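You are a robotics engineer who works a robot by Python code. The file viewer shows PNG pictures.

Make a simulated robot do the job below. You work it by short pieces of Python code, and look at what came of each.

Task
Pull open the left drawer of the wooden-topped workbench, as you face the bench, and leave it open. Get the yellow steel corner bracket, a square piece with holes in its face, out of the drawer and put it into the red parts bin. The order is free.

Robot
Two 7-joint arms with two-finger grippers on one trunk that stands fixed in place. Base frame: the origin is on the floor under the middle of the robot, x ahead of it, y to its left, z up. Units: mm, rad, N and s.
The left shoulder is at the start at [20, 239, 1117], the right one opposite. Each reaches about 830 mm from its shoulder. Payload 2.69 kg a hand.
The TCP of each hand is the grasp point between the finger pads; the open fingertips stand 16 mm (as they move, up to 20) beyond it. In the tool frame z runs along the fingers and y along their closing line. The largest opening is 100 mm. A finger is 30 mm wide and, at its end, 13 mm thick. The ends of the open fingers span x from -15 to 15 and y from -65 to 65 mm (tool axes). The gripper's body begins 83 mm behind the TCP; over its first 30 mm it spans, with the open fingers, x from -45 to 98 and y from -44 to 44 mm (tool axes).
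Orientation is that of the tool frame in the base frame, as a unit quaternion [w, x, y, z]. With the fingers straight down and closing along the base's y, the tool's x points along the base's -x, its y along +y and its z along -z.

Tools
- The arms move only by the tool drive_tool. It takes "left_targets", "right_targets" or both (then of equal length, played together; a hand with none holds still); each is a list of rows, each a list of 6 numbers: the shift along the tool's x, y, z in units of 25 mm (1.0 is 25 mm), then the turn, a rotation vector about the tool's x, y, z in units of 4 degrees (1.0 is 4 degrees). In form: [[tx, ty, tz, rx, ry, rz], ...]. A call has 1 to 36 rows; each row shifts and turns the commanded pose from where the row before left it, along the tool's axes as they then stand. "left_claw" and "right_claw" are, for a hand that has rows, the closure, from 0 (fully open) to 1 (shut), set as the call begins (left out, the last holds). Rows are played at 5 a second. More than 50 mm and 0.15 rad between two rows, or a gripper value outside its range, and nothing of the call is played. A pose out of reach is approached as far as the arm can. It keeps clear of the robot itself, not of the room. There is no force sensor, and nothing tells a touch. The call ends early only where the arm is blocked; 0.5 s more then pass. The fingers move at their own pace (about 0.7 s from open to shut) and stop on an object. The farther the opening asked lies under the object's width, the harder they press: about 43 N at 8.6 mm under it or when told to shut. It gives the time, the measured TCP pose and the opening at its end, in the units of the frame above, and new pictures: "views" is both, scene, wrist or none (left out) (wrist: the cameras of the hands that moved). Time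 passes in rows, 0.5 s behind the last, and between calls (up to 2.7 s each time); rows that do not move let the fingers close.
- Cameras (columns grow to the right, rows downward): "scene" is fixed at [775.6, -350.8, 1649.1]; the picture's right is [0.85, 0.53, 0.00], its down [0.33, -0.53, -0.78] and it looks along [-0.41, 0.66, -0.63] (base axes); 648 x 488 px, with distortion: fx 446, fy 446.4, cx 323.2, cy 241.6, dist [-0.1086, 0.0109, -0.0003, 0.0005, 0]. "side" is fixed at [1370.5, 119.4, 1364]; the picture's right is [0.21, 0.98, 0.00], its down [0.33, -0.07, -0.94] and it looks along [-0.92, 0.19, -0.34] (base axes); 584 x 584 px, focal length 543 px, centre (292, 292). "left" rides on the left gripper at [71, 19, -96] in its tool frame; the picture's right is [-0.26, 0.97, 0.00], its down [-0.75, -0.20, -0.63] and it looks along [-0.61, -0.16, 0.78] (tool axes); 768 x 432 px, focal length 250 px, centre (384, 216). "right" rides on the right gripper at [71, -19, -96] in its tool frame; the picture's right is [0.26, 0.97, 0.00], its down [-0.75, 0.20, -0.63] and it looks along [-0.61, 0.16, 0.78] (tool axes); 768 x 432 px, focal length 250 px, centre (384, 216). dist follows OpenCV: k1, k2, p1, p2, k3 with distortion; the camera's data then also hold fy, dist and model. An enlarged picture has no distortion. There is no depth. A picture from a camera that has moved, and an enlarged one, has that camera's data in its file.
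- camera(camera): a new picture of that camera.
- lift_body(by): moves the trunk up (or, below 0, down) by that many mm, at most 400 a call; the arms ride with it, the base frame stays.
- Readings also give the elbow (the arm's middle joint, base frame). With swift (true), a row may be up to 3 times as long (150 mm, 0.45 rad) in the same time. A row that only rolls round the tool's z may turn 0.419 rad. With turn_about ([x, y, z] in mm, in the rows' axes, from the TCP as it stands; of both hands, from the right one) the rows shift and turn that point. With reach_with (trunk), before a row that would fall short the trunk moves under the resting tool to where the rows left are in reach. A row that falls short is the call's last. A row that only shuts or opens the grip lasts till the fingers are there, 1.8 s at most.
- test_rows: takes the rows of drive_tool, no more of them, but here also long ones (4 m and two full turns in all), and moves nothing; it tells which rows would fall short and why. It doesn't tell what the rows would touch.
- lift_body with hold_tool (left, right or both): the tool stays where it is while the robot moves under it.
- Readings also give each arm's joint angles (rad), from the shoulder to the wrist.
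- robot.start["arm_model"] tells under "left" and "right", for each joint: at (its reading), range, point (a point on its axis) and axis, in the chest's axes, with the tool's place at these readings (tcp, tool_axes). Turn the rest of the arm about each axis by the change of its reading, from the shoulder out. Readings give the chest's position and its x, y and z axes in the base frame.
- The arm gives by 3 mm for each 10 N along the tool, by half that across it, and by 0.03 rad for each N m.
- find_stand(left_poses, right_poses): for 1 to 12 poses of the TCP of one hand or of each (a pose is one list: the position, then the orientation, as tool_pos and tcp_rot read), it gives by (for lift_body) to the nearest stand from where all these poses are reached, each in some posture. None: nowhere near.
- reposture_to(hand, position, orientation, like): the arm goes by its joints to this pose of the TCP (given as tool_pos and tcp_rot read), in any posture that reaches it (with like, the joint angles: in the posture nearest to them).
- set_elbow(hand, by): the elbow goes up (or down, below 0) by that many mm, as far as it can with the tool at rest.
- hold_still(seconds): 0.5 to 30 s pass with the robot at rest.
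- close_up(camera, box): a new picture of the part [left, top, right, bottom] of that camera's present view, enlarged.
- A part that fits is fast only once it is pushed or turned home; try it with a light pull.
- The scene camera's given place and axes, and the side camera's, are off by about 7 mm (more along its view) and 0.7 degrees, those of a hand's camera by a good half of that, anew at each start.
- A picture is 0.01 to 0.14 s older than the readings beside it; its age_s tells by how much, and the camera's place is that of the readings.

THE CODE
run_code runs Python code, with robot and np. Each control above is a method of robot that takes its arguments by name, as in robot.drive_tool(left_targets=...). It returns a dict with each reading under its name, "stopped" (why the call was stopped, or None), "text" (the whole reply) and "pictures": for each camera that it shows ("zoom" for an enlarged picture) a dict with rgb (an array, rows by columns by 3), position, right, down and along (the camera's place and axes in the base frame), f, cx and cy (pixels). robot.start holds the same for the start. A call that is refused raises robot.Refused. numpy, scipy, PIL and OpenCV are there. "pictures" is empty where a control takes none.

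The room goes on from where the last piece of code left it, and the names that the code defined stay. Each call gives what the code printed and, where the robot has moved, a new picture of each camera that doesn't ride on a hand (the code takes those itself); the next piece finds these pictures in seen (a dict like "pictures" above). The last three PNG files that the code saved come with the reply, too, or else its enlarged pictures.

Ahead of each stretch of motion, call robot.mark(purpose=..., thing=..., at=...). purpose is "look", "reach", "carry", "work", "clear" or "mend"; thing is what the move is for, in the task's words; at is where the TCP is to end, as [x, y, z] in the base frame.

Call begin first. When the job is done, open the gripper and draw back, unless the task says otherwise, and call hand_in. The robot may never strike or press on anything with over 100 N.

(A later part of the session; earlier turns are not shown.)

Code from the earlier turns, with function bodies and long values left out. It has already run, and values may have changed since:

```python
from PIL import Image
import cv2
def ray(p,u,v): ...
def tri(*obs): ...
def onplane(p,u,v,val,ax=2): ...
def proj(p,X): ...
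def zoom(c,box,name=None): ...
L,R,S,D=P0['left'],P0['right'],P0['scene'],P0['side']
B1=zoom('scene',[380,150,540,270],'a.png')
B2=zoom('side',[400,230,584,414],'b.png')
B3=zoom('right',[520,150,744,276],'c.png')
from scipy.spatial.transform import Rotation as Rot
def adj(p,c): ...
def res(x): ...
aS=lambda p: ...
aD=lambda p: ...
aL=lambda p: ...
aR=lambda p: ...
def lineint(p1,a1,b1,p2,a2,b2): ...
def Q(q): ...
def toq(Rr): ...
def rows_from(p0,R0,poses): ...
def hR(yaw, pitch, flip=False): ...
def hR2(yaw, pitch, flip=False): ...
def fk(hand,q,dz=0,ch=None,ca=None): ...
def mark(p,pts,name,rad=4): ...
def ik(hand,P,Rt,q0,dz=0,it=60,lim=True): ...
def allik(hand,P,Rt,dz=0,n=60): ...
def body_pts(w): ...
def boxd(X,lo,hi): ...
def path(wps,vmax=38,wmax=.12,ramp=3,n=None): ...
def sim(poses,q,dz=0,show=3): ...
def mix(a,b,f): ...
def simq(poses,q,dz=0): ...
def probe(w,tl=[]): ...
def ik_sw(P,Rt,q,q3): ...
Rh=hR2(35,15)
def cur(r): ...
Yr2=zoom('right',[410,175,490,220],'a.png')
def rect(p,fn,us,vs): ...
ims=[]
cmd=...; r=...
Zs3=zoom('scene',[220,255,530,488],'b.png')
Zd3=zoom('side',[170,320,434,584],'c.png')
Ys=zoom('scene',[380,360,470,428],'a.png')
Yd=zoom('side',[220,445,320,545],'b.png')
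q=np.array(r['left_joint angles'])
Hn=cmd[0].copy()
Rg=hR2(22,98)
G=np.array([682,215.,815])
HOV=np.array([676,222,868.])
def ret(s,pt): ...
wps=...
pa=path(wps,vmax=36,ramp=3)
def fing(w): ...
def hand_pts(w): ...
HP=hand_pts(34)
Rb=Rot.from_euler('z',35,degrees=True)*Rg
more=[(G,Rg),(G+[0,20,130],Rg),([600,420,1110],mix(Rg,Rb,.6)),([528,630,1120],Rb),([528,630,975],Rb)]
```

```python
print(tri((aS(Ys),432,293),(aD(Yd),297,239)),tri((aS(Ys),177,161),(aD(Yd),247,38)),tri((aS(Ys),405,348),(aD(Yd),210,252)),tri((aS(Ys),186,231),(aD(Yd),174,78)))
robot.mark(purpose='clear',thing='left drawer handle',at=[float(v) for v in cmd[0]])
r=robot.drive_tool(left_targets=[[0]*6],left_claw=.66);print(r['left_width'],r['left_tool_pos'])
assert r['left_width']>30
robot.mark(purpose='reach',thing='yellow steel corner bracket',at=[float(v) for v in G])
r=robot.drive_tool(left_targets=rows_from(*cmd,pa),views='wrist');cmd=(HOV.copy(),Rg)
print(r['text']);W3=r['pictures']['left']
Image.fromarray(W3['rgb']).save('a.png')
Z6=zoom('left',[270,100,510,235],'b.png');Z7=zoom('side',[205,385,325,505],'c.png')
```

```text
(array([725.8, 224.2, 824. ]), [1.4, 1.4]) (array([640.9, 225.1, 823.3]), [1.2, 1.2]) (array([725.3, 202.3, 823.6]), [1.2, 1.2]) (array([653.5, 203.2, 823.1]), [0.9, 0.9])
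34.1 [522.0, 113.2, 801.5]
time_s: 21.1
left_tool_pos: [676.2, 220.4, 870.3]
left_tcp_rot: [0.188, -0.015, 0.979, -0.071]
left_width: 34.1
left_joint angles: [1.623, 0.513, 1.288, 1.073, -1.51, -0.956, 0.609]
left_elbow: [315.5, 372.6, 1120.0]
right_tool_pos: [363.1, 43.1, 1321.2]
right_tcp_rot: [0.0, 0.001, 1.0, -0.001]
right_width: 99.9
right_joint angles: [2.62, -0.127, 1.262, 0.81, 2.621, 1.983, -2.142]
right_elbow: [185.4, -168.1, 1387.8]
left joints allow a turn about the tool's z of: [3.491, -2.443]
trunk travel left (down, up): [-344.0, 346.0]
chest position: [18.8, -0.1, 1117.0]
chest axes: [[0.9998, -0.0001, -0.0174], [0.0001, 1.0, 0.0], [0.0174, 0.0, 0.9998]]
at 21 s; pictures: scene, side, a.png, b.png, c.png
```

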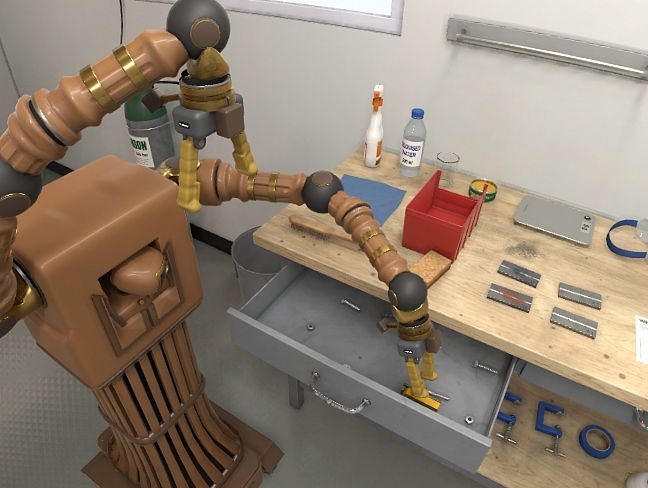

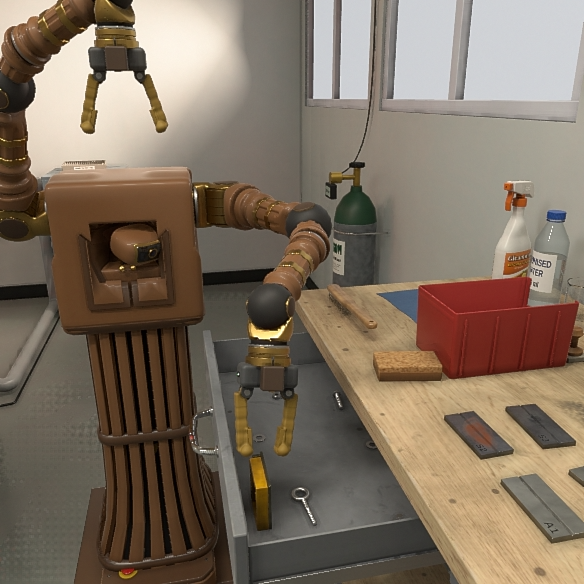

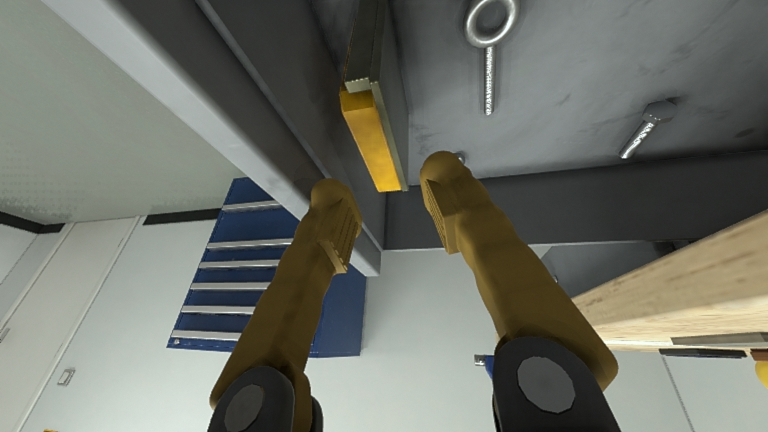

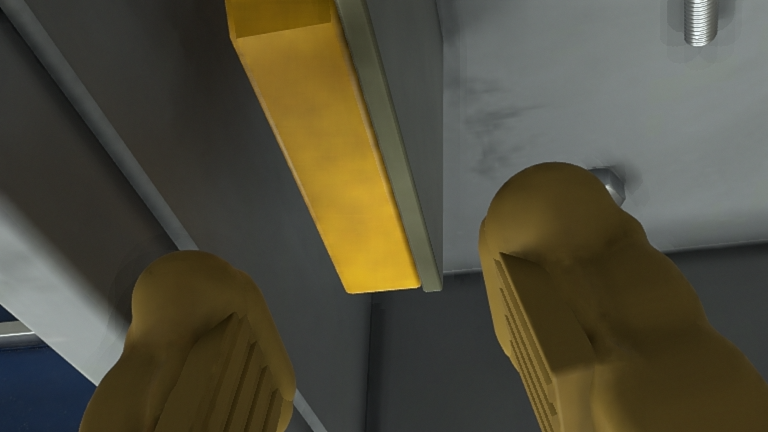

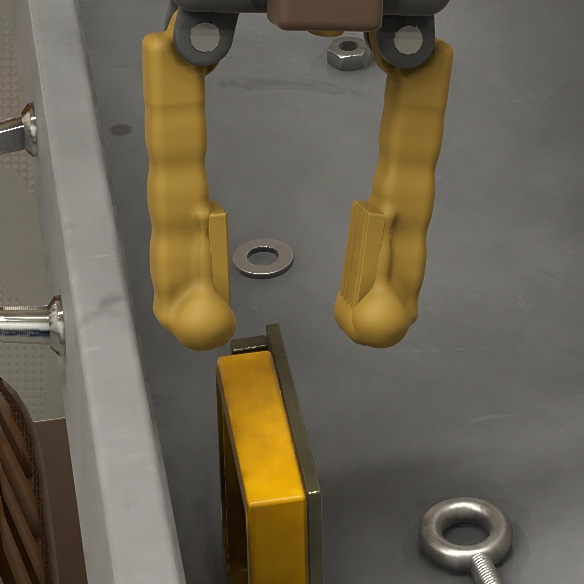

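```python
p,Rc=cur(r)
print('sidewall top',tri((aD(Zd3),530,440),(aS(Zs3),590,250)))
print([onplane(aD(Zd3),174,498,x,0) for x in (825,830,835)])
for nm,(u,v),o in[('plate+x',(442,291),[(aS(Ys),432,293),(aD(Yd),297,239)]),('yel+x-y',(347,293),[(aS(Ys),405,348),(aD(Yd),210,252)]),('yel-x-y',(233,39),[(aS(Ys),186,231),(aD(Yd),174,78)])]:
    print(nm,tri((Z6,u,v),*o),onplane(Z6,u,v,823.5),onplane(aL(Z6),u,v,823.5))
print('panel top inner corner',onplane(W3,379.5,276,854.3),'outer',onplane(W3,366,276.5,854.3))
print('panel inner top edge',[onplane(Z6,u,v,854) for u,v in[(0,195),(115,335)]],'outer',[onplane(Z6,u,v,854) for u,v in[(0,305),(95,385)]])
for z in(818,824,830):print('ledge',z,[onplane(Z6,u,v,z) for u,v in[(15,0),(200,250),(328,430)]],[onplane(Z6,u,v,z) for u,v in[(0,10),(180,250),(313,430)]])
print('side wall corner',[onplane(W3,385,249,x,0) for x in(825,830,835)])
print('floor line',[onplane(Z6,u,v,745) for u,v in[(372,297),(372,275)]],[onplane(W3,u,v,745) for u,v in[(310,0),(338,70)]])
pts=[(p+Rc.apply([x,s*y,z]),(255,0,0) if x==0 else (0,0,255)) for y,z in fing(34.1) for s in(-1,1) for x in(0,)]
mark(aD(Z7),pts,'a.png',2);mark(Z6,pts,'b.png',2)
Z8=zoom('left',[190,0,430,135],'c.png')
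```

```text
sidewall top (array([834.8, 384.6, 815.4]), [16.6, 16.6])
[array([825. , 178.8, 820.1]), array([830. , 178.3, 825.1]), array([835. , 177.8, 830. ])]
plate+x (array([727.2, 224.2, 825.9]), [1.9, 2.6, 0.8]) [733.3 224.7 823.5] [732.  224.6 823.5]
yel+x-y (array([726.4, 202.2, 825. ]), [1.3, 2.0, 0.9]) [730.3 202.  823.5] [729.  201.9 823.5]
yel-x-y (array([654.3, 202.9, 824. ]), [0.5, 1.1, 0.9]) [655.3 202.7 823.5] [654.2 202.6 823.5]
panel top inner corner [862.4 170.4 854.3] outer [863.7 153.1 854.3]
panel inner top edge [array([651.5, 171. , 854. ]), array([692.5, 167.2, 854. ])] outer [array([678.9, 151.3, 854. ]), array([711.7, 151.6, 854. ])]
ledge 818 [array([645. , 167.8, 818. ]), array([714.5, 169.7, 818. ]), array([821.3, 170.9, 818. ])] [array([646.2, 164.1, 818. ]), array([713.6, 165. , 818. ]), array([820.6, 165.6, 818. ])]
ledge 824 [array([641.3, 172.1, 824. ]), array([707., 174., 824.]), array([808.1, 175.1, 824. ])] [array([642.4, 168.7, 824. ]), array([706.2, 169.5, 824. ]), array([807.5, 170. , 824. ])]
ledge 830 [array([637.5, 176.5, 830. ]), array([699.6, 178.2, 830. ]), array([795. , 179.2, 830. ])] [array([638.6, 173.2, 830. ]), array([698.8, 173.9, 830. ]), array([794.3, 174.5, 830. ])]
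side wall corner [array([825. , 185.2, 834.6]), array([830. , 183.9, 832.7]), array([835. , 182.6, 830.8])]
floor line [array([849.3, 177.2, 745. ]), array([833.6, 180.8, 745. ])] [array([633.3, 179.9, 745. ]), array([677.5, 179.5, 745. ])]
at 21 s; pictures: a.png, b.png, c.png
```

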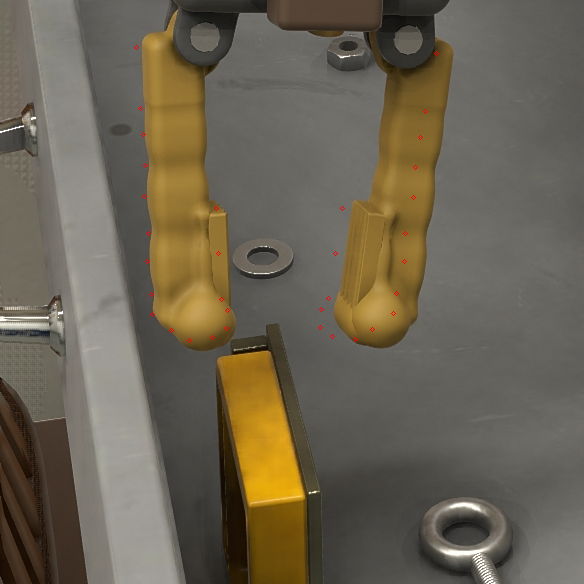

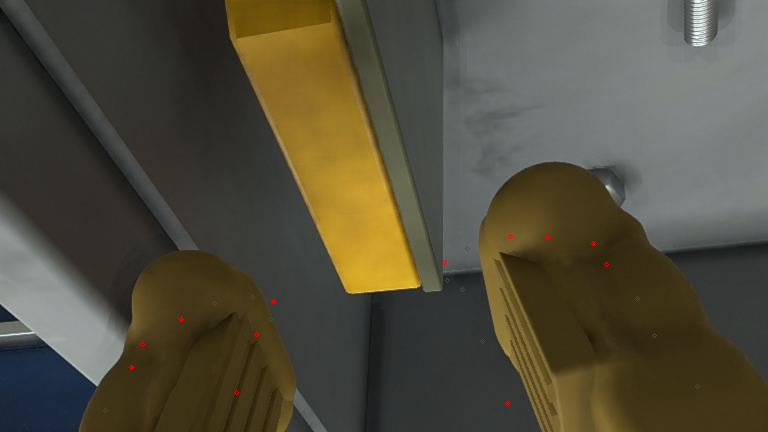

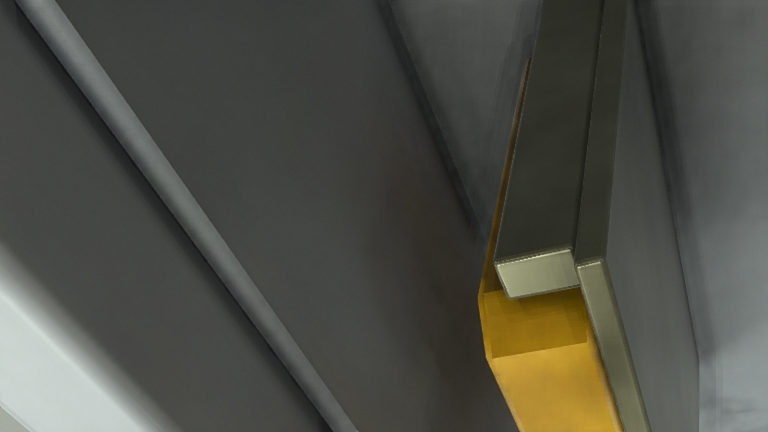

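```python
Z9=zoom('scene',[390,355,460,408],'a.png');Z10=zoom('side',[225,425,305,505],'b.png')
print('wall foot',[onplane(Z8,u,v,747) for u,v in[(381,0),(473,222)]])
print('bracket +y foot',[onplane(Z8,u,v,747) for u,v in[(636,0),(697,355)]],onplane(Z6,442,38,747))
print('top',[onplane(Z8,u,v,826.5) for u,v in[(606,260),(649,431),(487,358),(520,431)]])
for z in(831,833,835):print('ledge',z,[onplane(Z8,u,v,z) for u,v in[(55,0),(358,431)]],[onplane(Z8,u,v,z) for u,v in[(20,10),(335,431)]])
print('panel',[onplane(Z8,u,v,857) for u,v in[(0,250),(205,431)]],onplane(W3,379.5,276,857))
```

```text
wall foot [array([632.5, 180.1, 747. ]), array([675.9, 180.3, 747. ])]
bracket +y foot [array([643., 227., 747.]), array([723.2, 226. , 747. ])] [724.2 226.1 747. ]
top [array([640.8, 226.2, 826.5]), array([672.5, 225.6, 826.5]), array([652.8, 203.7, 826.5]), array([668.2, 203.6, 826.5])]
ledge 831 [array([598.5, 178.3, 831. ]), array([658.9, 178.6, 831. ])] [array([598.4, 173.9, 831. ]), array([658.1, 174.7, 831. ])]
ledge 833 [array([598. , 179.7, 833. ]), array([657.2, 180. , 833. ])] [array([597.9, 175.4, 833. ]), array([656.4, 176.2, 833. ])]
ledge 835 [array([597.5, 181.1, 835. ]), array([655.5, 181.5, 835. ])] [array([597.4, 176.9, 835. ]), array([654.7, 177.7, 835. ])]
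panel [array([607.9, 173.8, 857. ]), array([633. , 177.8, 857. ])] [852.2 173.2 857. ]
at 21 s; pictures: a.png, b.png
```

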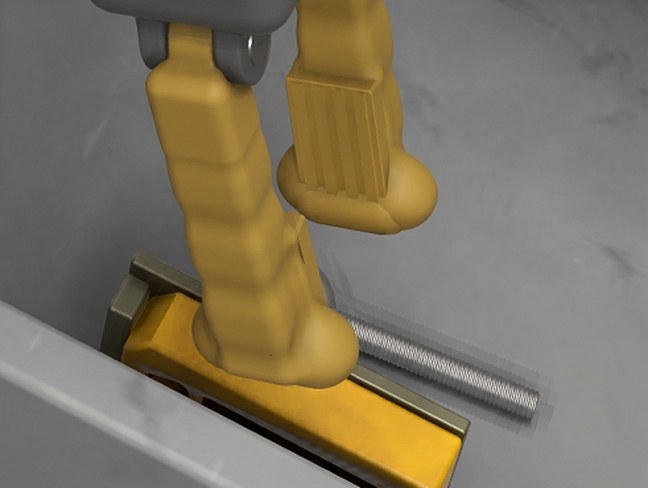

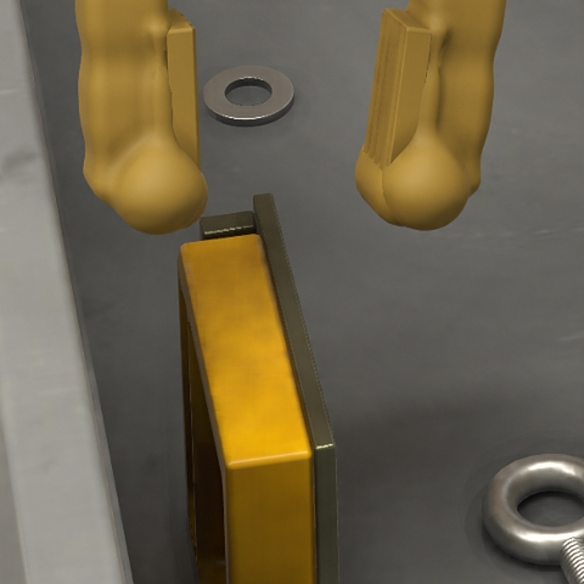

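```python
s1=tri((aS(Z9),316,345),(aD(Z10),162,188));s2=tri((aS(Z9),397,190),(aD(Z10),423,185));s3=tri((aS(Z9),318,178),(aD(Z10),399,176))
for s in(s1,s2,s3):print(s,'tool(cmd)',cmd[1].inv().apply(s[0]-cmd[0]),'tool(read)',Rc.inv().apply(s[0]-p))
print('R',45/Z10['f']*((s1[0]-Z10['position'])@Z10['along']))
print('corner',tri((aS(Z9),469,421),(aD(Z10),334,445)),tri((aS(Z9),137,253),(aD(Z10),272,194)))
print('bump',onplane(aD(Z10),83,172,681,0),onplane(aD(Z10),481,178,681,0))
print('ledge from side',[onplane(aD(Z10),u,v,854) for u,v in[(20,20),(112,580)]])
print((Rc.inv()*cmd[1]).as_rotvec(),p-cmd[0])
```

```text
(array([692. , 195.1, 865.9]), [1.1, 1.1]) tool(cmd) [-12.65 -26.35  11.39] tool(read) [-11.64 -24.44  13.28]
(array([692.1, 249.5, 858.7]), [0.8, 0.8]) tool(cmd) [-12.91  28.53  11.02] tool(read) [-12.15  30.43  12.67]
(array([674.1, 248.5, 849.1]), [0.2, 0.2]) tool(cmd) [ 7.39 28.87 13.22] tool(read) [ 8.14 30.88 14.96]
R 9.169837875311972
corner (array([725.9, 224.3, 824.3]), [1.0, 1.0]) (array([640.7, 225.1, 823. ]), [1.2, 1.2])
bump [681.  181.  865.1] [681.  264.7 850.9]
ledge from side [array([607. , 174.8, 854. ]), array([787.9, 173.7, 854. ])]
[-0. -0.  0.] [ 0.2 -1.6  2.3]
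at 21 s; pictures: none, as the robot has not moved
```

```python
def sph(w):return np.array([7.4,1.1-(w/2+10.4),12.8])
def pose_s(c,phi,w=38):
    Rt=hR2(22,90+phi);return (np.array(c,float)-Rt.apply(sph(w)),Rt)
def tips(w):
    # fingertip model in the commanded tool frame: capsule + outer face of the shaft + pad
    a=np.arcsin((w/2-32)/84)-np.radians(12.7)+np.radians(16.5);c,s=np.cos(a),np.sin(a)
    out={}
    for sg in(-1,1):
        cy=w/2+10.4;P=[]
        for o,z in[(13.6,-1.2),(12,3),(8,7),(13.6,-10),(13.6,-20),(13.6,-35),(13.6,-50),(13.6,-70)]+[(-7.8,-z) for z in range(4,33,2)]:
            for x in(-11,-2.6,5.8):P.append([x,1.1+sg*(cy+o*c+z*s),12.3-o*s+z*c])
        out[sg]=(np.array(P),np.array([[x,1.1+sg*cy,12.3+(x+2.6)*.06] for x in np.linspace(-12.7,7.4,5)]))
    return out
def sd(X,lo,hi):
    d=np.maximum(np.array(lo)-X,X-np.array(hi));return (np.linalg.norm(np.maximum(d,0),axis=-1)+np.minimum(d.max(-1),0)).min()
def clear(P,Rt,w=38):
    t=tips(w);o=[]
    for sg,lo,hi in[(-1,[200,158,735],[845,174,854]),(-1,[200,158,735],[845,179,830]),(-1,[641,202.5,745],[726,224.7,823.7]),(1,[641,202.5,745],[726,224.7,823.7])]:
        o.append(min(sd(P+Rt.apply(t[sg][0]),lo,hi),sd(P+Rt.apply(t[sg][1]),lo,hi)-9.2))
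    o.append(sd(P+Rt.apply(hand_pts(w)),[105,388,860],[2000,1100,900]))
    return np.round(o,1)
print(cmd[0]+cmd[1].apply(sph(38)))
seq1=[pose_s(c,f) for c,f in[([674.5,193.5,855],12),([675.5,193,849],18),([676.5,192.5,842],24),([677.5,192,835],29),([678,191.8,831],31.5),([678,191.8,829],32)]]
seq2=[pose_s(c,f) for c,f in[([678,191.8,826],32),([678,192.3,823.5],31),([678,195,822],27),([678,197,820],21),([678,197,816],15),([678,196.5,810],9),([678,196,803],5),([678,195.5,798],3)]]
for P,Rt in seq1+seq2:print(P.round(1),'panel, ledge, bracket(-y finger), bracket(+y finger), top',clear(P,Rt))
print(robot.test_rows(left_targets=rows_from(*cmd,seq1+seq2))['text'])
_=sim(seq1+seq2,np.array(r['left_joint angles']),show=5)
```

```text
[673.93 191.94 857.44]
[676.6 224.2 863.4] panel, ledge, bracket(-y finger), bracket(+y finger), top [  7.6  19.6  23.3  23.2 104.4]
[677.6 224.4 854.2] panel, ledge, bracket(-y finger), bracket(+y finger), top [ 6.3 14.3 17.8 16.  96.5]
[678.6 224.3 843.9] panel, ledge, bracket(-y finger), bracket(+y finger), top [ 6.5  8.8 11.6 12.3 81.8]
[679.6 223.8 834.1] panel, ledge, bracket(-y finger), bracket(+y finger), top [ 6.5  4.7  6.2  9.5 68.7]
[680.1 223.6 828.7] panel, ledge, bracket(-y finger), bracket(+y finger), top [ 6.4  3.4  3.7  8.  63.5]
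[680.1 223.6 826.4] panel, ledge, bracket(-y finger), bracket(+y finger), top [ 6.5  3.3  2.7  7.7 62.5]
[680.1 223.6 823.4] panel, ledge, bracket(-y finger), bracket(+y finger), top [ 6.5  1.5  1.1  7.7 62.4]
[680.1 224.1 821.5] panel, ledge, bracket(-y finger), bracket(+y finger), top [ 6.9  1.9 -0.5  8.8 63.2]
[680.1 226.9 822.2] panel, ledge, bracket(-y finger), bracket(+y finger), top [ 9.3  4.3 -3.2 13.4 66.9]
[680.1 228.7 823.5] panel, ledge, bracket(-y finger), bracket(+y finger), top [10.6  5.6 -5.3 18.  76.7]
[680.1 228.1 822.8] panel, ledge, bracket(-y finger), bracket(+y finger), top [10.1  5.1 -5.9 19.9 89.6]
[680.1 226.7 820. ] panel, ledge, bracket(-y finger), bracket(+y finger), top [  9.2   4.2  -4.5  20.7 101.8]
[680.1 225.5 815.1] panel, ledge, bracket(-y finger), bracket(+y finger), top [  8.1   3.3  -3.4  20.7 108.5]
[680.1 224.5 811.1] panel, ledge, bracket(-y finger), bracket(+y finger), top [  5.9   1.9  -2.6  20.3 111.7]
every row is in reach
0 [677. 224. 863.] [ 1.58  0.52  1.33  1.02 -1.44 -0.94  0.53] dq 0.08 el [ 314.  374. 1112.] wr [ 587.  264. 1058.] 
5 [680. 224. 826.] [ 1.37  0.55  1.56  0.85 -1.14 -0.86  0.19] dq 0.01 el [ 304.  383. 1057.] wr [590. 324. 997.] 
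10 [680. 228. 823.] [ 1.49  0.5   1.35  0.93 -1.39 -0.87  0.43] dq 0.09 el [ 315.  369. 1086.] wr [ 590.  277. 1015.] 
13 [680. 225. 811.] [ 1.54  0.42  1.22  0.94 -1.55 -0.9   0.59] dq 0.03 el [ 325.  344. 1095.] wr [ 590.  235. 1010.]
at 21 s; pictures: scene, side
```

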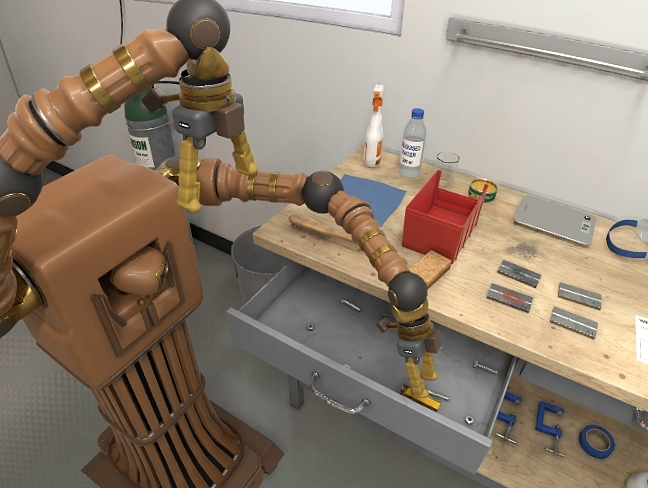

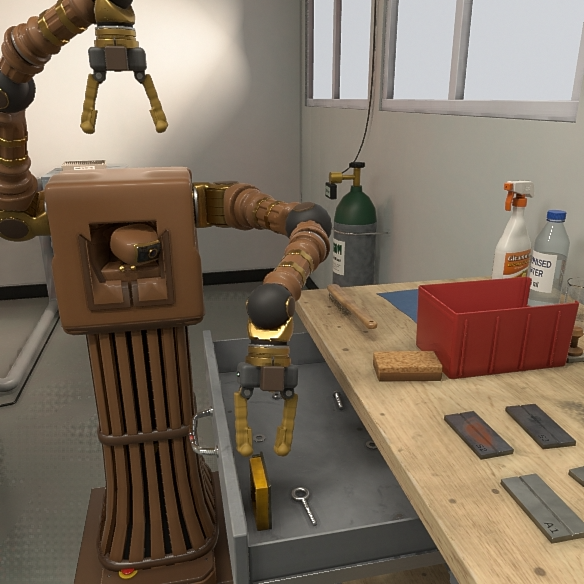

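```python
seq1=[pose_s(c,f) for c,f in[([674.5,193.5,855],12),([675.5,193,849],18),([676.5,192.5,842],24),([677.5,192.2,835],29),([678,192,831.5],31.5),([678,192,830],32)]]
robot.mark(purpose='reach',thing='yellow steel corner bracket',at=[680.,224.5,811.])
r=robot.drive_tool(left_targets=rows_from(*cmd,seq1),left_claw=.62,views='wrist');cmd=seq1[-1]
print(r['text']);p,Rc=cur(r);print(p-cmd[0])
Z9=zoom('scene',[390,360,460,413]);Z10=zoom('side',[225,440,305,520])
def circ(pz,Xs,name):
    im=pz['rgb'].copy()
    for X in Xs:
        u,v=proj(pz,X);rad=9.2*pz['f']/((X-pz['position'])@pz['along']);cv2.circle(im,(int(round(u)),int(round(v))),int(round(rad)),(255,0,0),1)
    Image.fromarray(im).save(name)
Xs=[cmd[0]+cmd[1].apply([-12.7,1.1+s*29.4,11.3]) for s in(-1,1)];print(Xs)
circ(aS(Z9),Xs,'a.png');circ(aD(Z10),Xs,'b.png')
Z11=zoom('left',[230,110,490,256],'c.png')
```

```text
time_s: 22.8
left_tool_pos: [679.5, 223.4, 829.2]
left_tcp_rot: [0.181, -0.051, 0.942, -0.277]
left_width: 38.0
left_joint angles: [1.377, 0.579, 1.546, 0.894, -1.121, -0.838, 0.192]
left_elbow: [300.5, 392.6, 1060.6]
right_tool_pos: [363.2, 43.3, 1321.2]
right_tcp_rot: [0.0, 0.001, 1.0, -0.001]
right_width: 99.9
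right_joint angles: [2.621, -0.127, 1.262, 0.81, 2.621, 1.983, -2.142]
right_elbow: [185.4, -168.1, 1387.8]
left joints allow a turn about the tool's z of: [3.142, -2.967]
trunk travel left (down, up): [-344.0, 346.0]
chest position: [18.9, 0.1, 1117.0]
chest axes: [[0.9998, -0.0001, -0.0174], [0.0001, 1.0, -0.0001], [0.0174, 0.0001, 0.9998]]
[-0.57 -0.36  1.78]
[array([696.07, 196.73, 837.56]), array([696.07, 246.59, 806.41])]
at 23 s; pictures: scene, side, a.png, b.png, c.png
```

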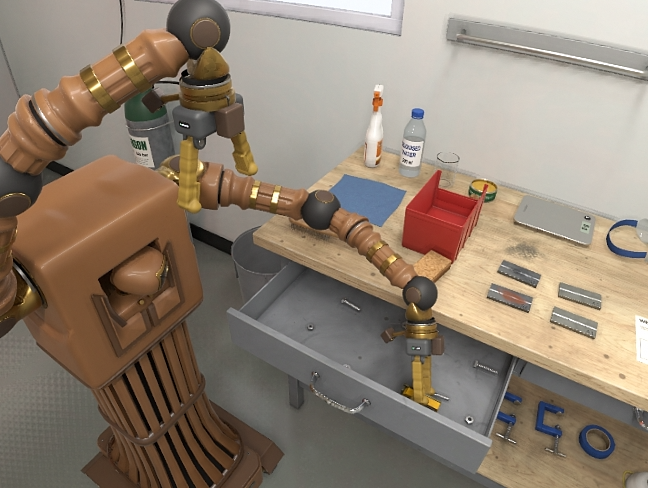

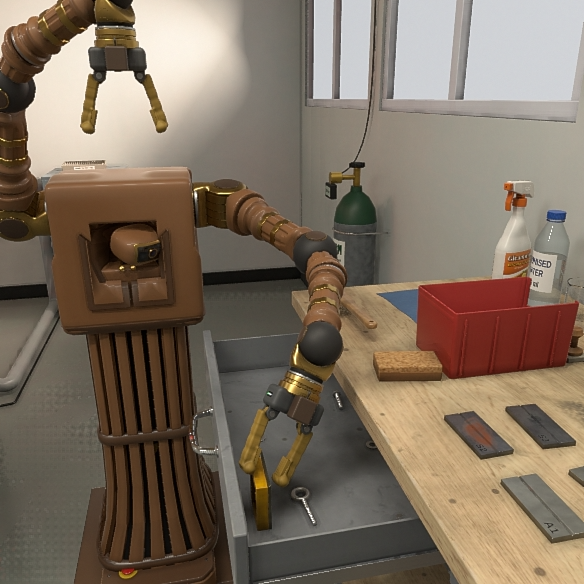

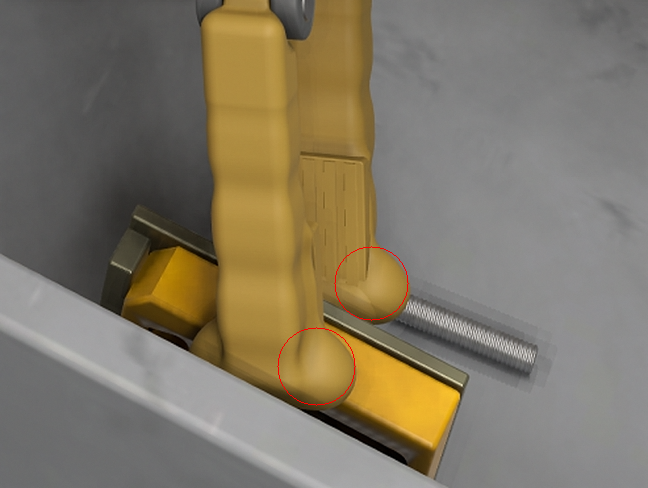

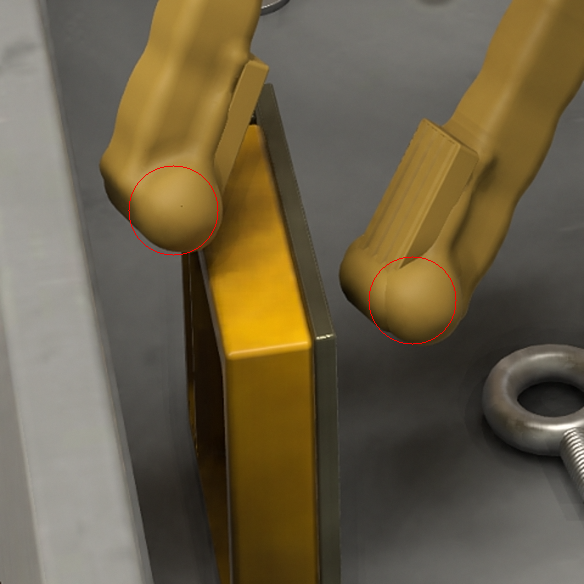

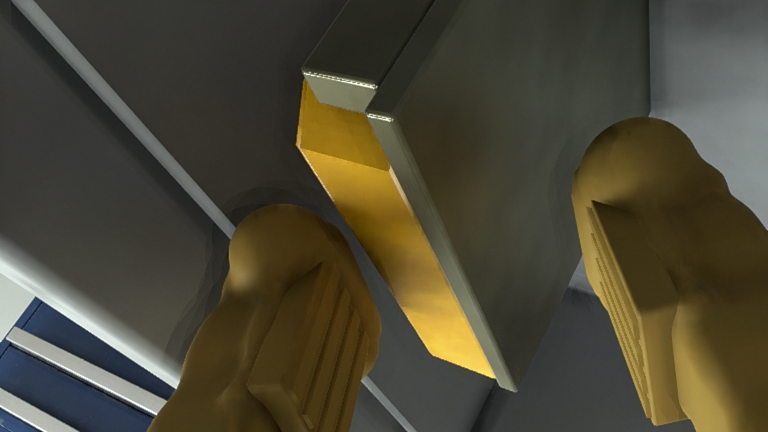

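```python
seq2=[pose_s(c,f) for c,f in[([678,191.4,826],32),([678,191.8,823.2],31),([678,194.5,821.5],27),([678,196.5,820],21),([678,196.5,816],15),([678,196.2,810],9),([678,195.8,803],5),([678,195.5,798],3)]]
r=robot.drive_tool(left_targets=rows_from(*cmd,seq2),views='wrist');cmd=seq2[-1]
print(r['text']);p,Rc=cur(r);print(p-cmd[0],(Rc.inv()*cmd[1]).as_rotvec())
Z9=zoom('scene',[385,355,465,415],'a.png');Z10=zoom('side',[215,440,315,540],'b.png')
Z11=zoom('left',[230,110,550,290],'c.png')
```

```text
time_s: 25.0
left_tool_pos: [679.1, 223.4, 815.1]
left_tcp_rot: [0.189, -0.006, 0.981, -0.028]
left_width: 38.0
left_joint angles: [1.552, 0.435, 1.213, 0.979, -1.564, -0.892, 0.62]
left_elbow: [322.2, 349.9, 1101.4]
right_tool_pos: [363.0, 43.1, 1321.2]
right_tcp_rot: [0.0, 0.001, 1.0, -0.001]
right_width: 99.9
right_joint angles: [2.621, -0.127, 1.262, 0.813, 2.621, 1.981, -2.14]
right_elbow: [185.4, -168.1, 1387.8]
left joints allow a turn about the tool's z of: [3.491, -2.443]
trunk travel left (down, up): [-344.0, 346.0]
chest position: [18.7, -0.1, 1117.5]
chest axes: [[0.9999, -0.0001, -0.0173], [0.0001, 1.0, 0.0], [0.0173, 0.0, 0.9999]]
[-0.97 -1.13  3.96] [-0. -0.  0.]
at 25 s; pictures: scene, side, a.png, b.png, c.png
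```

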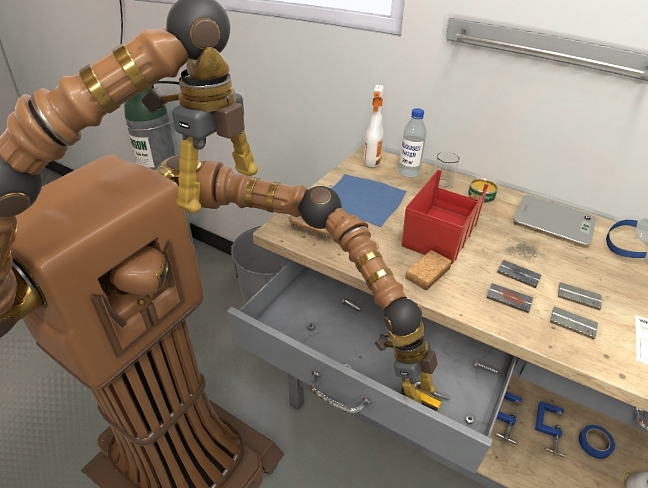

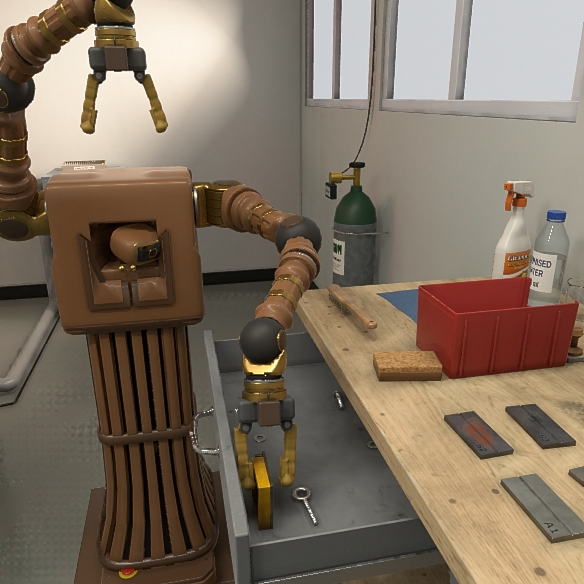

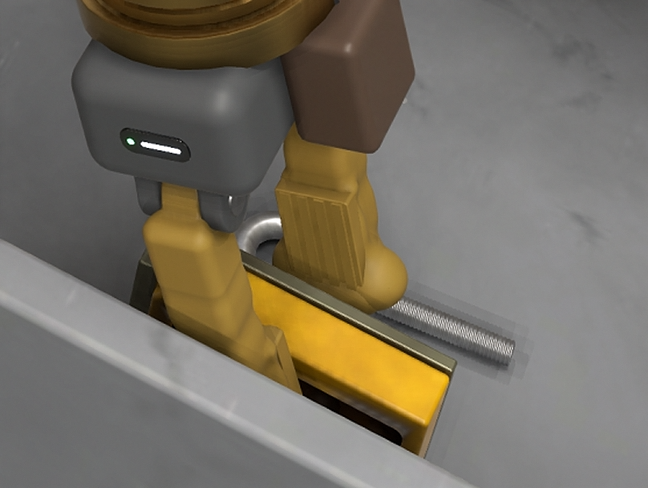

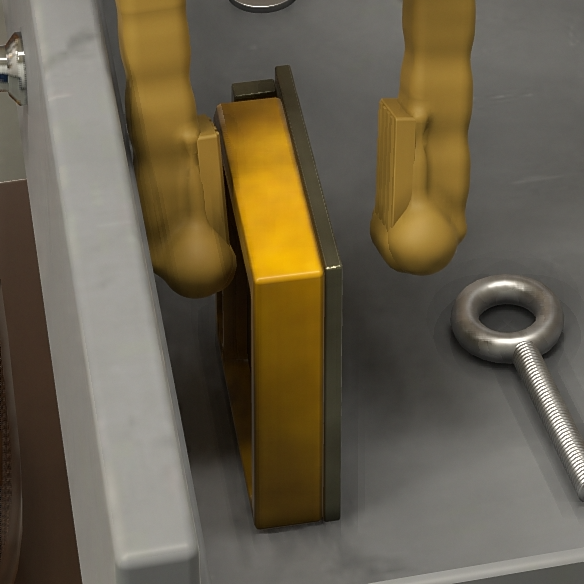

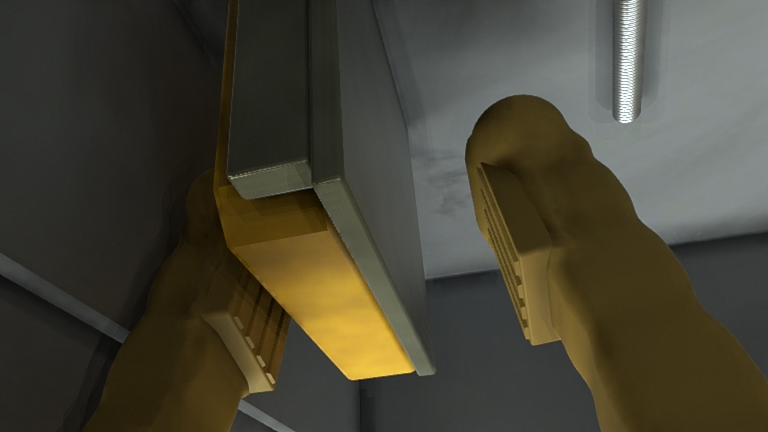

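```python
r=robot.drive_tool(left_targets=[[0]*6],left_claw=1.,views='wrist')
print(r['text']);p,Rc=cur(r);print(p-cmd[0],(Rc.inv()*cmd[1]).as_rotvec())
Z9=zoom('scene',[385,355,465,415],'a.png');Z10=zoom('side',[215,440,315,540],'b.png')
Z11=zoom('left',[230,80,550,260],'c.png')
```

```text
time_s: 25.8
left_tool_pos: [679.6, 223.3, 815.4]
left_tcp_rot: [0.188, -0.007, 0.982, -0.028]
left_width: 22.6
left_joint angles: [1.55, 0.433, 1.215, 0.972, -1.559, -0.894, 0.614]
left_elbow: [324.4, 348.0, 1099.2]
right_tool_pos: [362.7, 43.4, 1319.6]
right_tcp_rot: [0.0, 0.001, 1.0, -0.001]
right_width: 99.9
right_joint angles: [2.621, -0.126, 1.262, 0.813, 2.621, 1.981, -2.14]
right_elbow: [184.9, -169.3, 1386.5]
left joints allow a turn about the tool's z of: [3.491, -2.443]
trunk travel left (down, up): [-344.0, 346.0]
chest position: [20.3, -0.7, 1118.2]
chest axes: [[0.9999, 0.0, -0.0172], [0.0, 1.0, 0.0001], [0.0172, -0.0001, 0.9999]]
[-0.47 -1.23  4.26] [-0.   -0.01  0.  ]
at 26 s; pictures: scene, side, a.png, b.png, c.png
```

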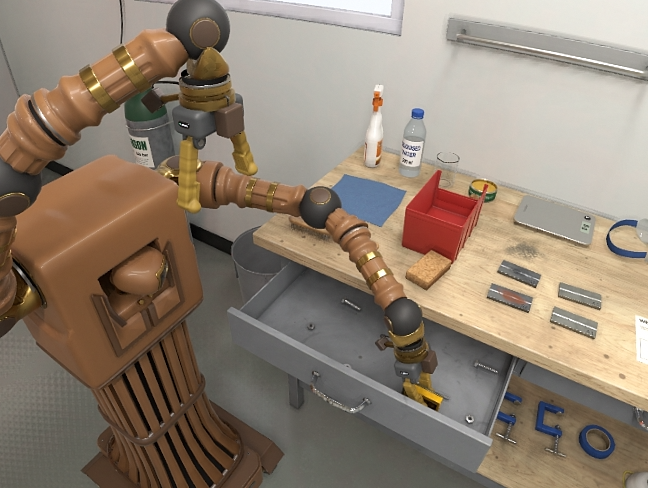

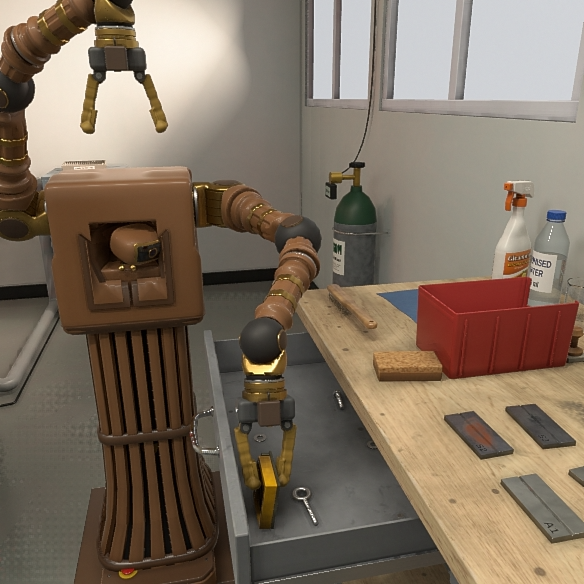

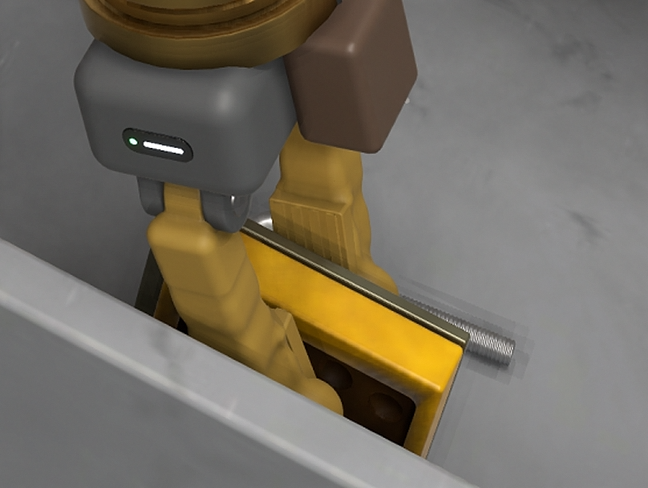

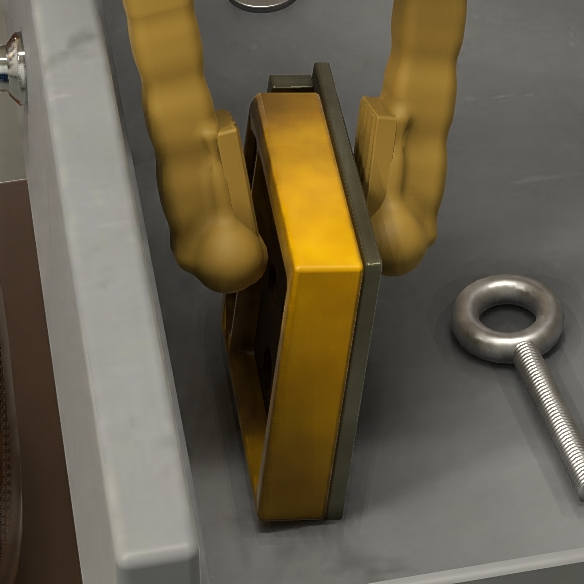

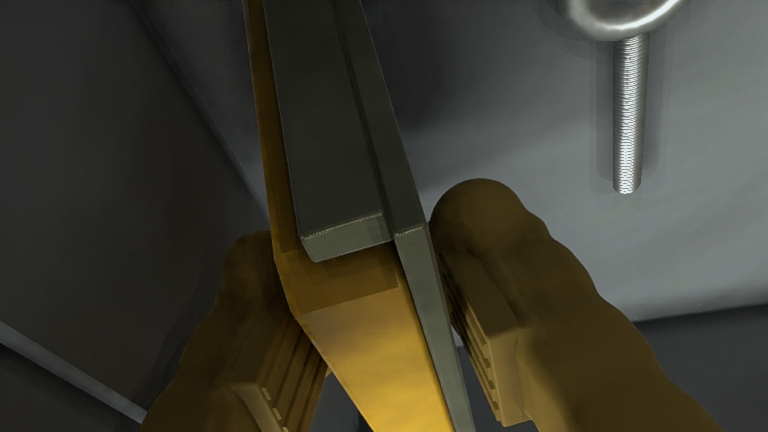

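```python
robot.mark(purpose='carry',thing='yellow steel corner bracket',at=[530.,640.,972.])
Rg2=cmd[1];UP=np.array([668,240,925.])
pa=path([cmd,(cmd[0]+[-2,4,45],Rg2),(UP,Rg2)],vmax=28,ramp=3)
r=robot.drive_tool(left_targets=rows_from(*cmd,pa),views='wrist');cmd=(UP.copy(),Rg2)
print(r['text']);p,Rc=cur(r);print(p-cmd[0],(Rc.inv()*cmd[1]).as_rotvec())
u,v=proj(aS(S),UP-[0,0,25]);Z9=zoom('scene',[int(u-45),int(v-34),int(u+45),int(v+34)],'a.png')
u,v=proj(aD(D),UP-[0,0,25]);Z10=zoom('side',[int(u-50),int(v-50),int(u+50),int(v+50)],'b.png')
Image.fromarray(r['pictures']['left']['rgb']).save('c.png')
```

```text
time_s: 27.7
left_tool_pos: [667.1, 240.4, 927.9]
left_tcp_rot: [0.187, -0.005, 0.982, -0.028]
left_width: 22.6
left_joint angles: [1.77, 0.552, 1.234, 1.157, -1.504, -1.07, 0.63]
left_elbow: [306.7, 384.6, 1162.2]
right_tool_pos: [363.9, 44.1, 1320.2]
right_tcp_rot: [0.0, 0.001, 1.0, -0.001]
right_width: 99.9
right_joint angles: [2.62, -0.134, 1.262, 0.791, 2.621, 1.995, -2.147]
right_elbow: [186.0, -167.2, 1380.8]
left joints allow a turn about the tool's z of: [3.491, -2.443]
trunk travel left (down, up): [-344.0, 346.0]
chest position: [20.4, 0.4, 1114.4]
chest axes: [[0.9998, 0.0, -0.0179], [0.0, 1.0, -0.0003], [0.0179, 0.0003, 0.9998]]
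[-0.9  0.4  2.9] [-0.   -0.01  0.  ]
at 28 s; pictures: scene, side, a.png, b.png, c.png
```

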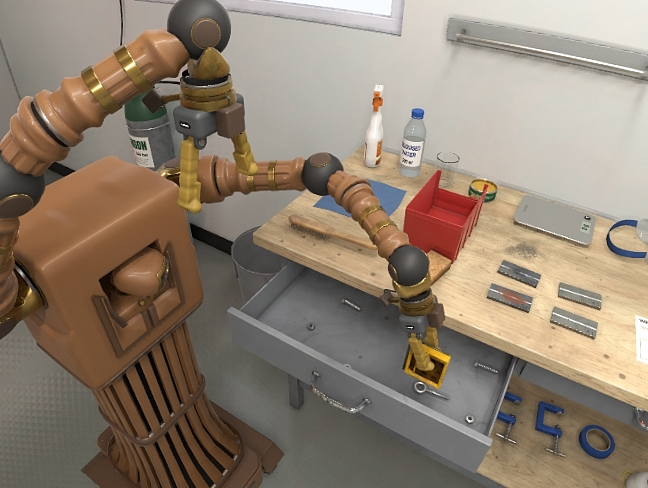

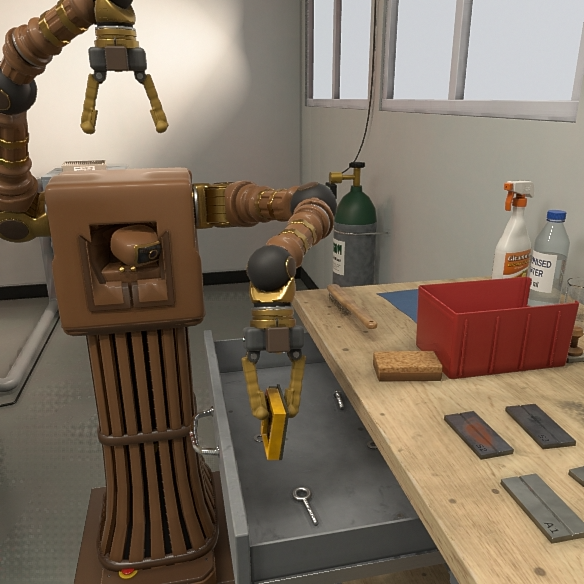

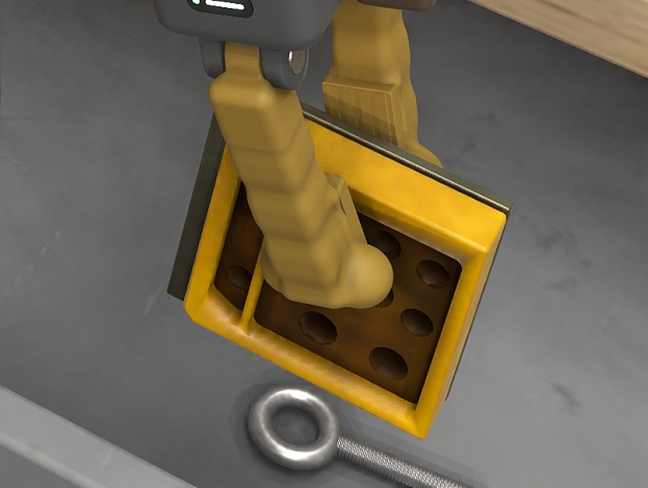

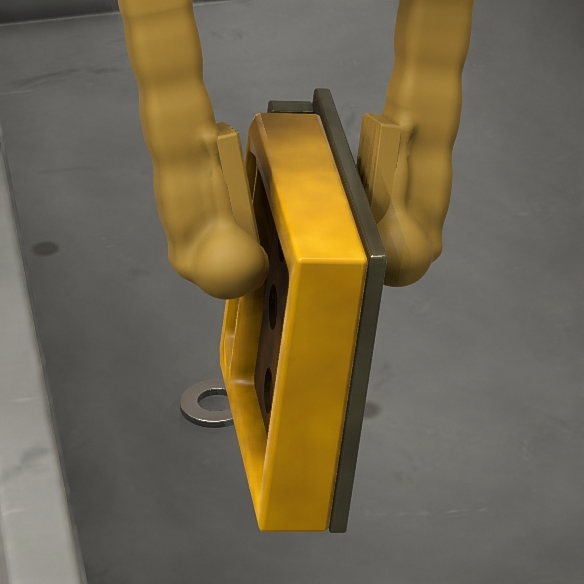

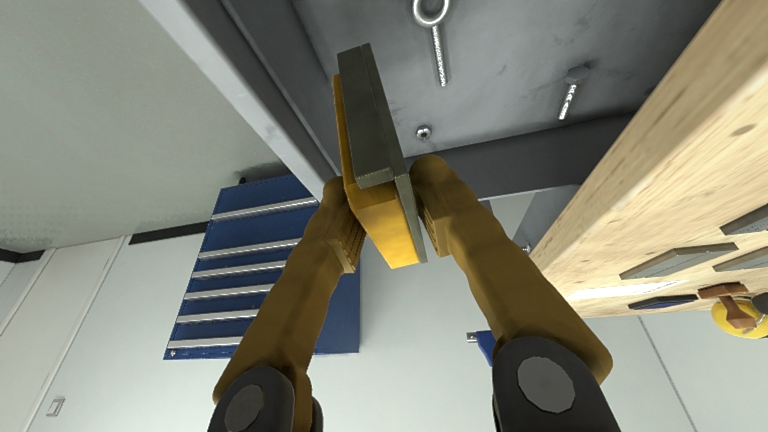

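```python
W5=r['pictures']['left']
c={}
c['pTx+']=tri((aS(Z9),510,207),(aD(Z10),386,255))
c['yTx+']=tri((aS(Z9),490,250),(aD(Z10),298,262))
c['yBx+']=tri((aS(Z9),424,438),(aD(Z10),261,531))
c['pBx+']=tri((aS(Z9),447,400),(aD(Z10),346,532))
c['yBx-']=tri((aS(Z9),192,322),(aD(Z10),223,372))
c['pTx-']=tri((aD(Z10),329,89),(aL(W5),405,173))
c['pTx+w']=tri((aD(Z10),386,255),(aL(W5),427,262))
for k,v in c.items():print(k,v)
print('bin floor corner',tri((aS(B1),207,232),(aR(B3),329,310)))
print('bin feet',onplane(aS(B1),85,388,898),onplane(aD(B2),160,472,898),onplane(aD(B2),526,432,898))
print('lip',tri((aS(B1),231,161),(aR(B3),535,262)),tri((aS(B1),388,211),(aR(B3),398,365)))
```

```text
pTx+ (array([712.6, 254.6, 936. ]), [1.5, 1.5])
yTx+ (array([713.4, 233.5, 938.5]), [0.1, 0.1])
yBx+ (array([712.6, 222.8, 860.8]), [0.6, 0.6])
pBx+ (array([713.1, 243.6, 856.4]), [1.9, 1.9])
yBx- (array([638.3, 224.9, 857.8]), [0.5, 0.5])
pTx- (array([628.5, 257. , 936.6]), [0.3, 0.3])
pTx+w (array([714.8, 255.3, 938.6]), [0.1, 0.1])
bin floor corner (array([ 526.9,  585.4, 1037.7]), [1.3, 1.3])
bin feet [470.7 563.9 898. ] [605.4 565.7 898. ] [606.5 793.9 898. ]
lip (array([487.7, 758.4, 987.4]), [0.0, 0.0]) (array([600.8, 778.8, 974.2]), [0.7, 0.7])
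at 28 s; pictures: none, as the robot has not moved
```

```python
print([onplane(aS(B1),207,232,x,0) for x in(470,473,476)],[onplane(aR(B3),329,310,x,0) for x in(600,604,608)])
print([onplane(aS(B1),207,232,z) for z in(900,905,910)],[onplane(aR(B3),329,310,z) for z in(900,905,910)])
ex=np.array([712.8,254.8,936.6])-np.array([628.5,257,936.6]);ex/=np.linalg.norm(ex)
ez=(np.array([713.4,233.5,938.5])+[712.6,254.6,936]-np.array([712.6,222.8,860.8])-[713.1,243.6,856.4]);ez-=ex*(ex@ez);ez/=np.linalg.norm(ez)
Rob=Rot.from_matrix(np.c_[ex,np.cross(ez,ex),ez]);print(Rob.as_euler('xyz',degrees=True))
ctr=(np.array([713.4,233.5,938.5])+[712.6,254.6,936]+np.array([712.6,222.8,860.8])+[713.1,243.6,856.4])/4-ex*42.5
print(ctr)
R_in=cmd[1].inv()*Rob;c_in=cmd[1].inv().apply(ctr-cmd[0])
OB=np.array([[x,y,z] for x in(-42.5,0,42.5) for y in(-11.3,11.3) for z in(-39.5,39.5)])
def place(c,yaw):
    Rt=Rot.from_euler('z',yaw,degrees=True)*R_in.inv();return (np.array(c,float)-Rt.apply(c_in),Rt)
walls=[([464,556,898],[472,796,1024]),([607,556,898],[618,796,1024]),([464,556,898],[618,565,1024])]
def dense(w):
    P=hand_pts(w);E=[[x,y,z] for x in np.linspace(38,98,7) for y in(0,22,44) for z in(-110,-130)]+[[x,y,-83] for x in np.linspace(-25,25,5) for y in np.linspace(-45,45,7)]+[[x,y,-83] for x in np.linspace(58,98,5) for y in np.linspace(0,44,5)]
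    return np.r_[P,E]
for cx,cy,yaw in[(540,640,35),(540,640,20),(540,650,45),(540,630,30)]:
    PL=place([cx,cy,903+39.5],yaw)
    X=PL[0]+PL[1].apply(dense(45));Y=PL[0]+PL[1].apply(c_in+R_in.apply(OB))
    qq,e=ik('left',*PL,[1.95,1.23,1.2,1.1,-1.5,-1.2,.5])
    print(cx,cy,yaw,PL[0].round(),PL[1].apply([0,0,1]),[round(sd(X,*w)) for w in walls],[round(sd(Y,*w)) for w in walls],qq,round(e,4))
```

```text
[array([470. , 798.8, 895.9]), array([473. , 787.6, 903.3]), array([476. , 776.3, 910.7])] [array([600. , 762.2, 920.6]), array([604. , 771.9, 914.1]), array([608. , 781.5, 907.6])]
[array([471.7, 792.6, 900. ]), array([473.7, 785. , 905. ]), array([475.7, 777.4, 910. ])] [array([612.7, 792.9, 900. ]), array([609.6, 785.4, 905. ]), array([606.5, 778. , 910. ])]
[-7.85  0.   -1.49]
[670.44 239.73 897.93]
540 640 35 [540. 636. 969.] [ 0.26  0.29 -0.92] [-3, 26, 4] [27, 26, 41] [ 1.94  1.11  1.13  1.03 -1.65 -1.27  0.55] 0.0
540 640 20 [539. 636. 969.] [ 0.32  0.21 -0.92] [3, 35, 7] [24, 23, 50] [ 1.93  1.16  1.16  1.05 -1.59 -1.22  0.25] 0.0
540 650 45 [541. 646. 969.] [ 0.2   0.33 -0.92] [-2, 22, -2] [30, 29, 47] [ 1.92  1.05  1.11  0.95 -1.66 -1.3   0.69] 0.0
540 630 30 [540. 626. 969.] [ 0.28  0.26 -0.92] [0, 29, 0] [26, 25, 34] [ 1.95  1.13  1.14  1.09 -1.65 -1.26  0.5 ] 0.0
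at 28 s; pictures: none, as the robot has not moved
```

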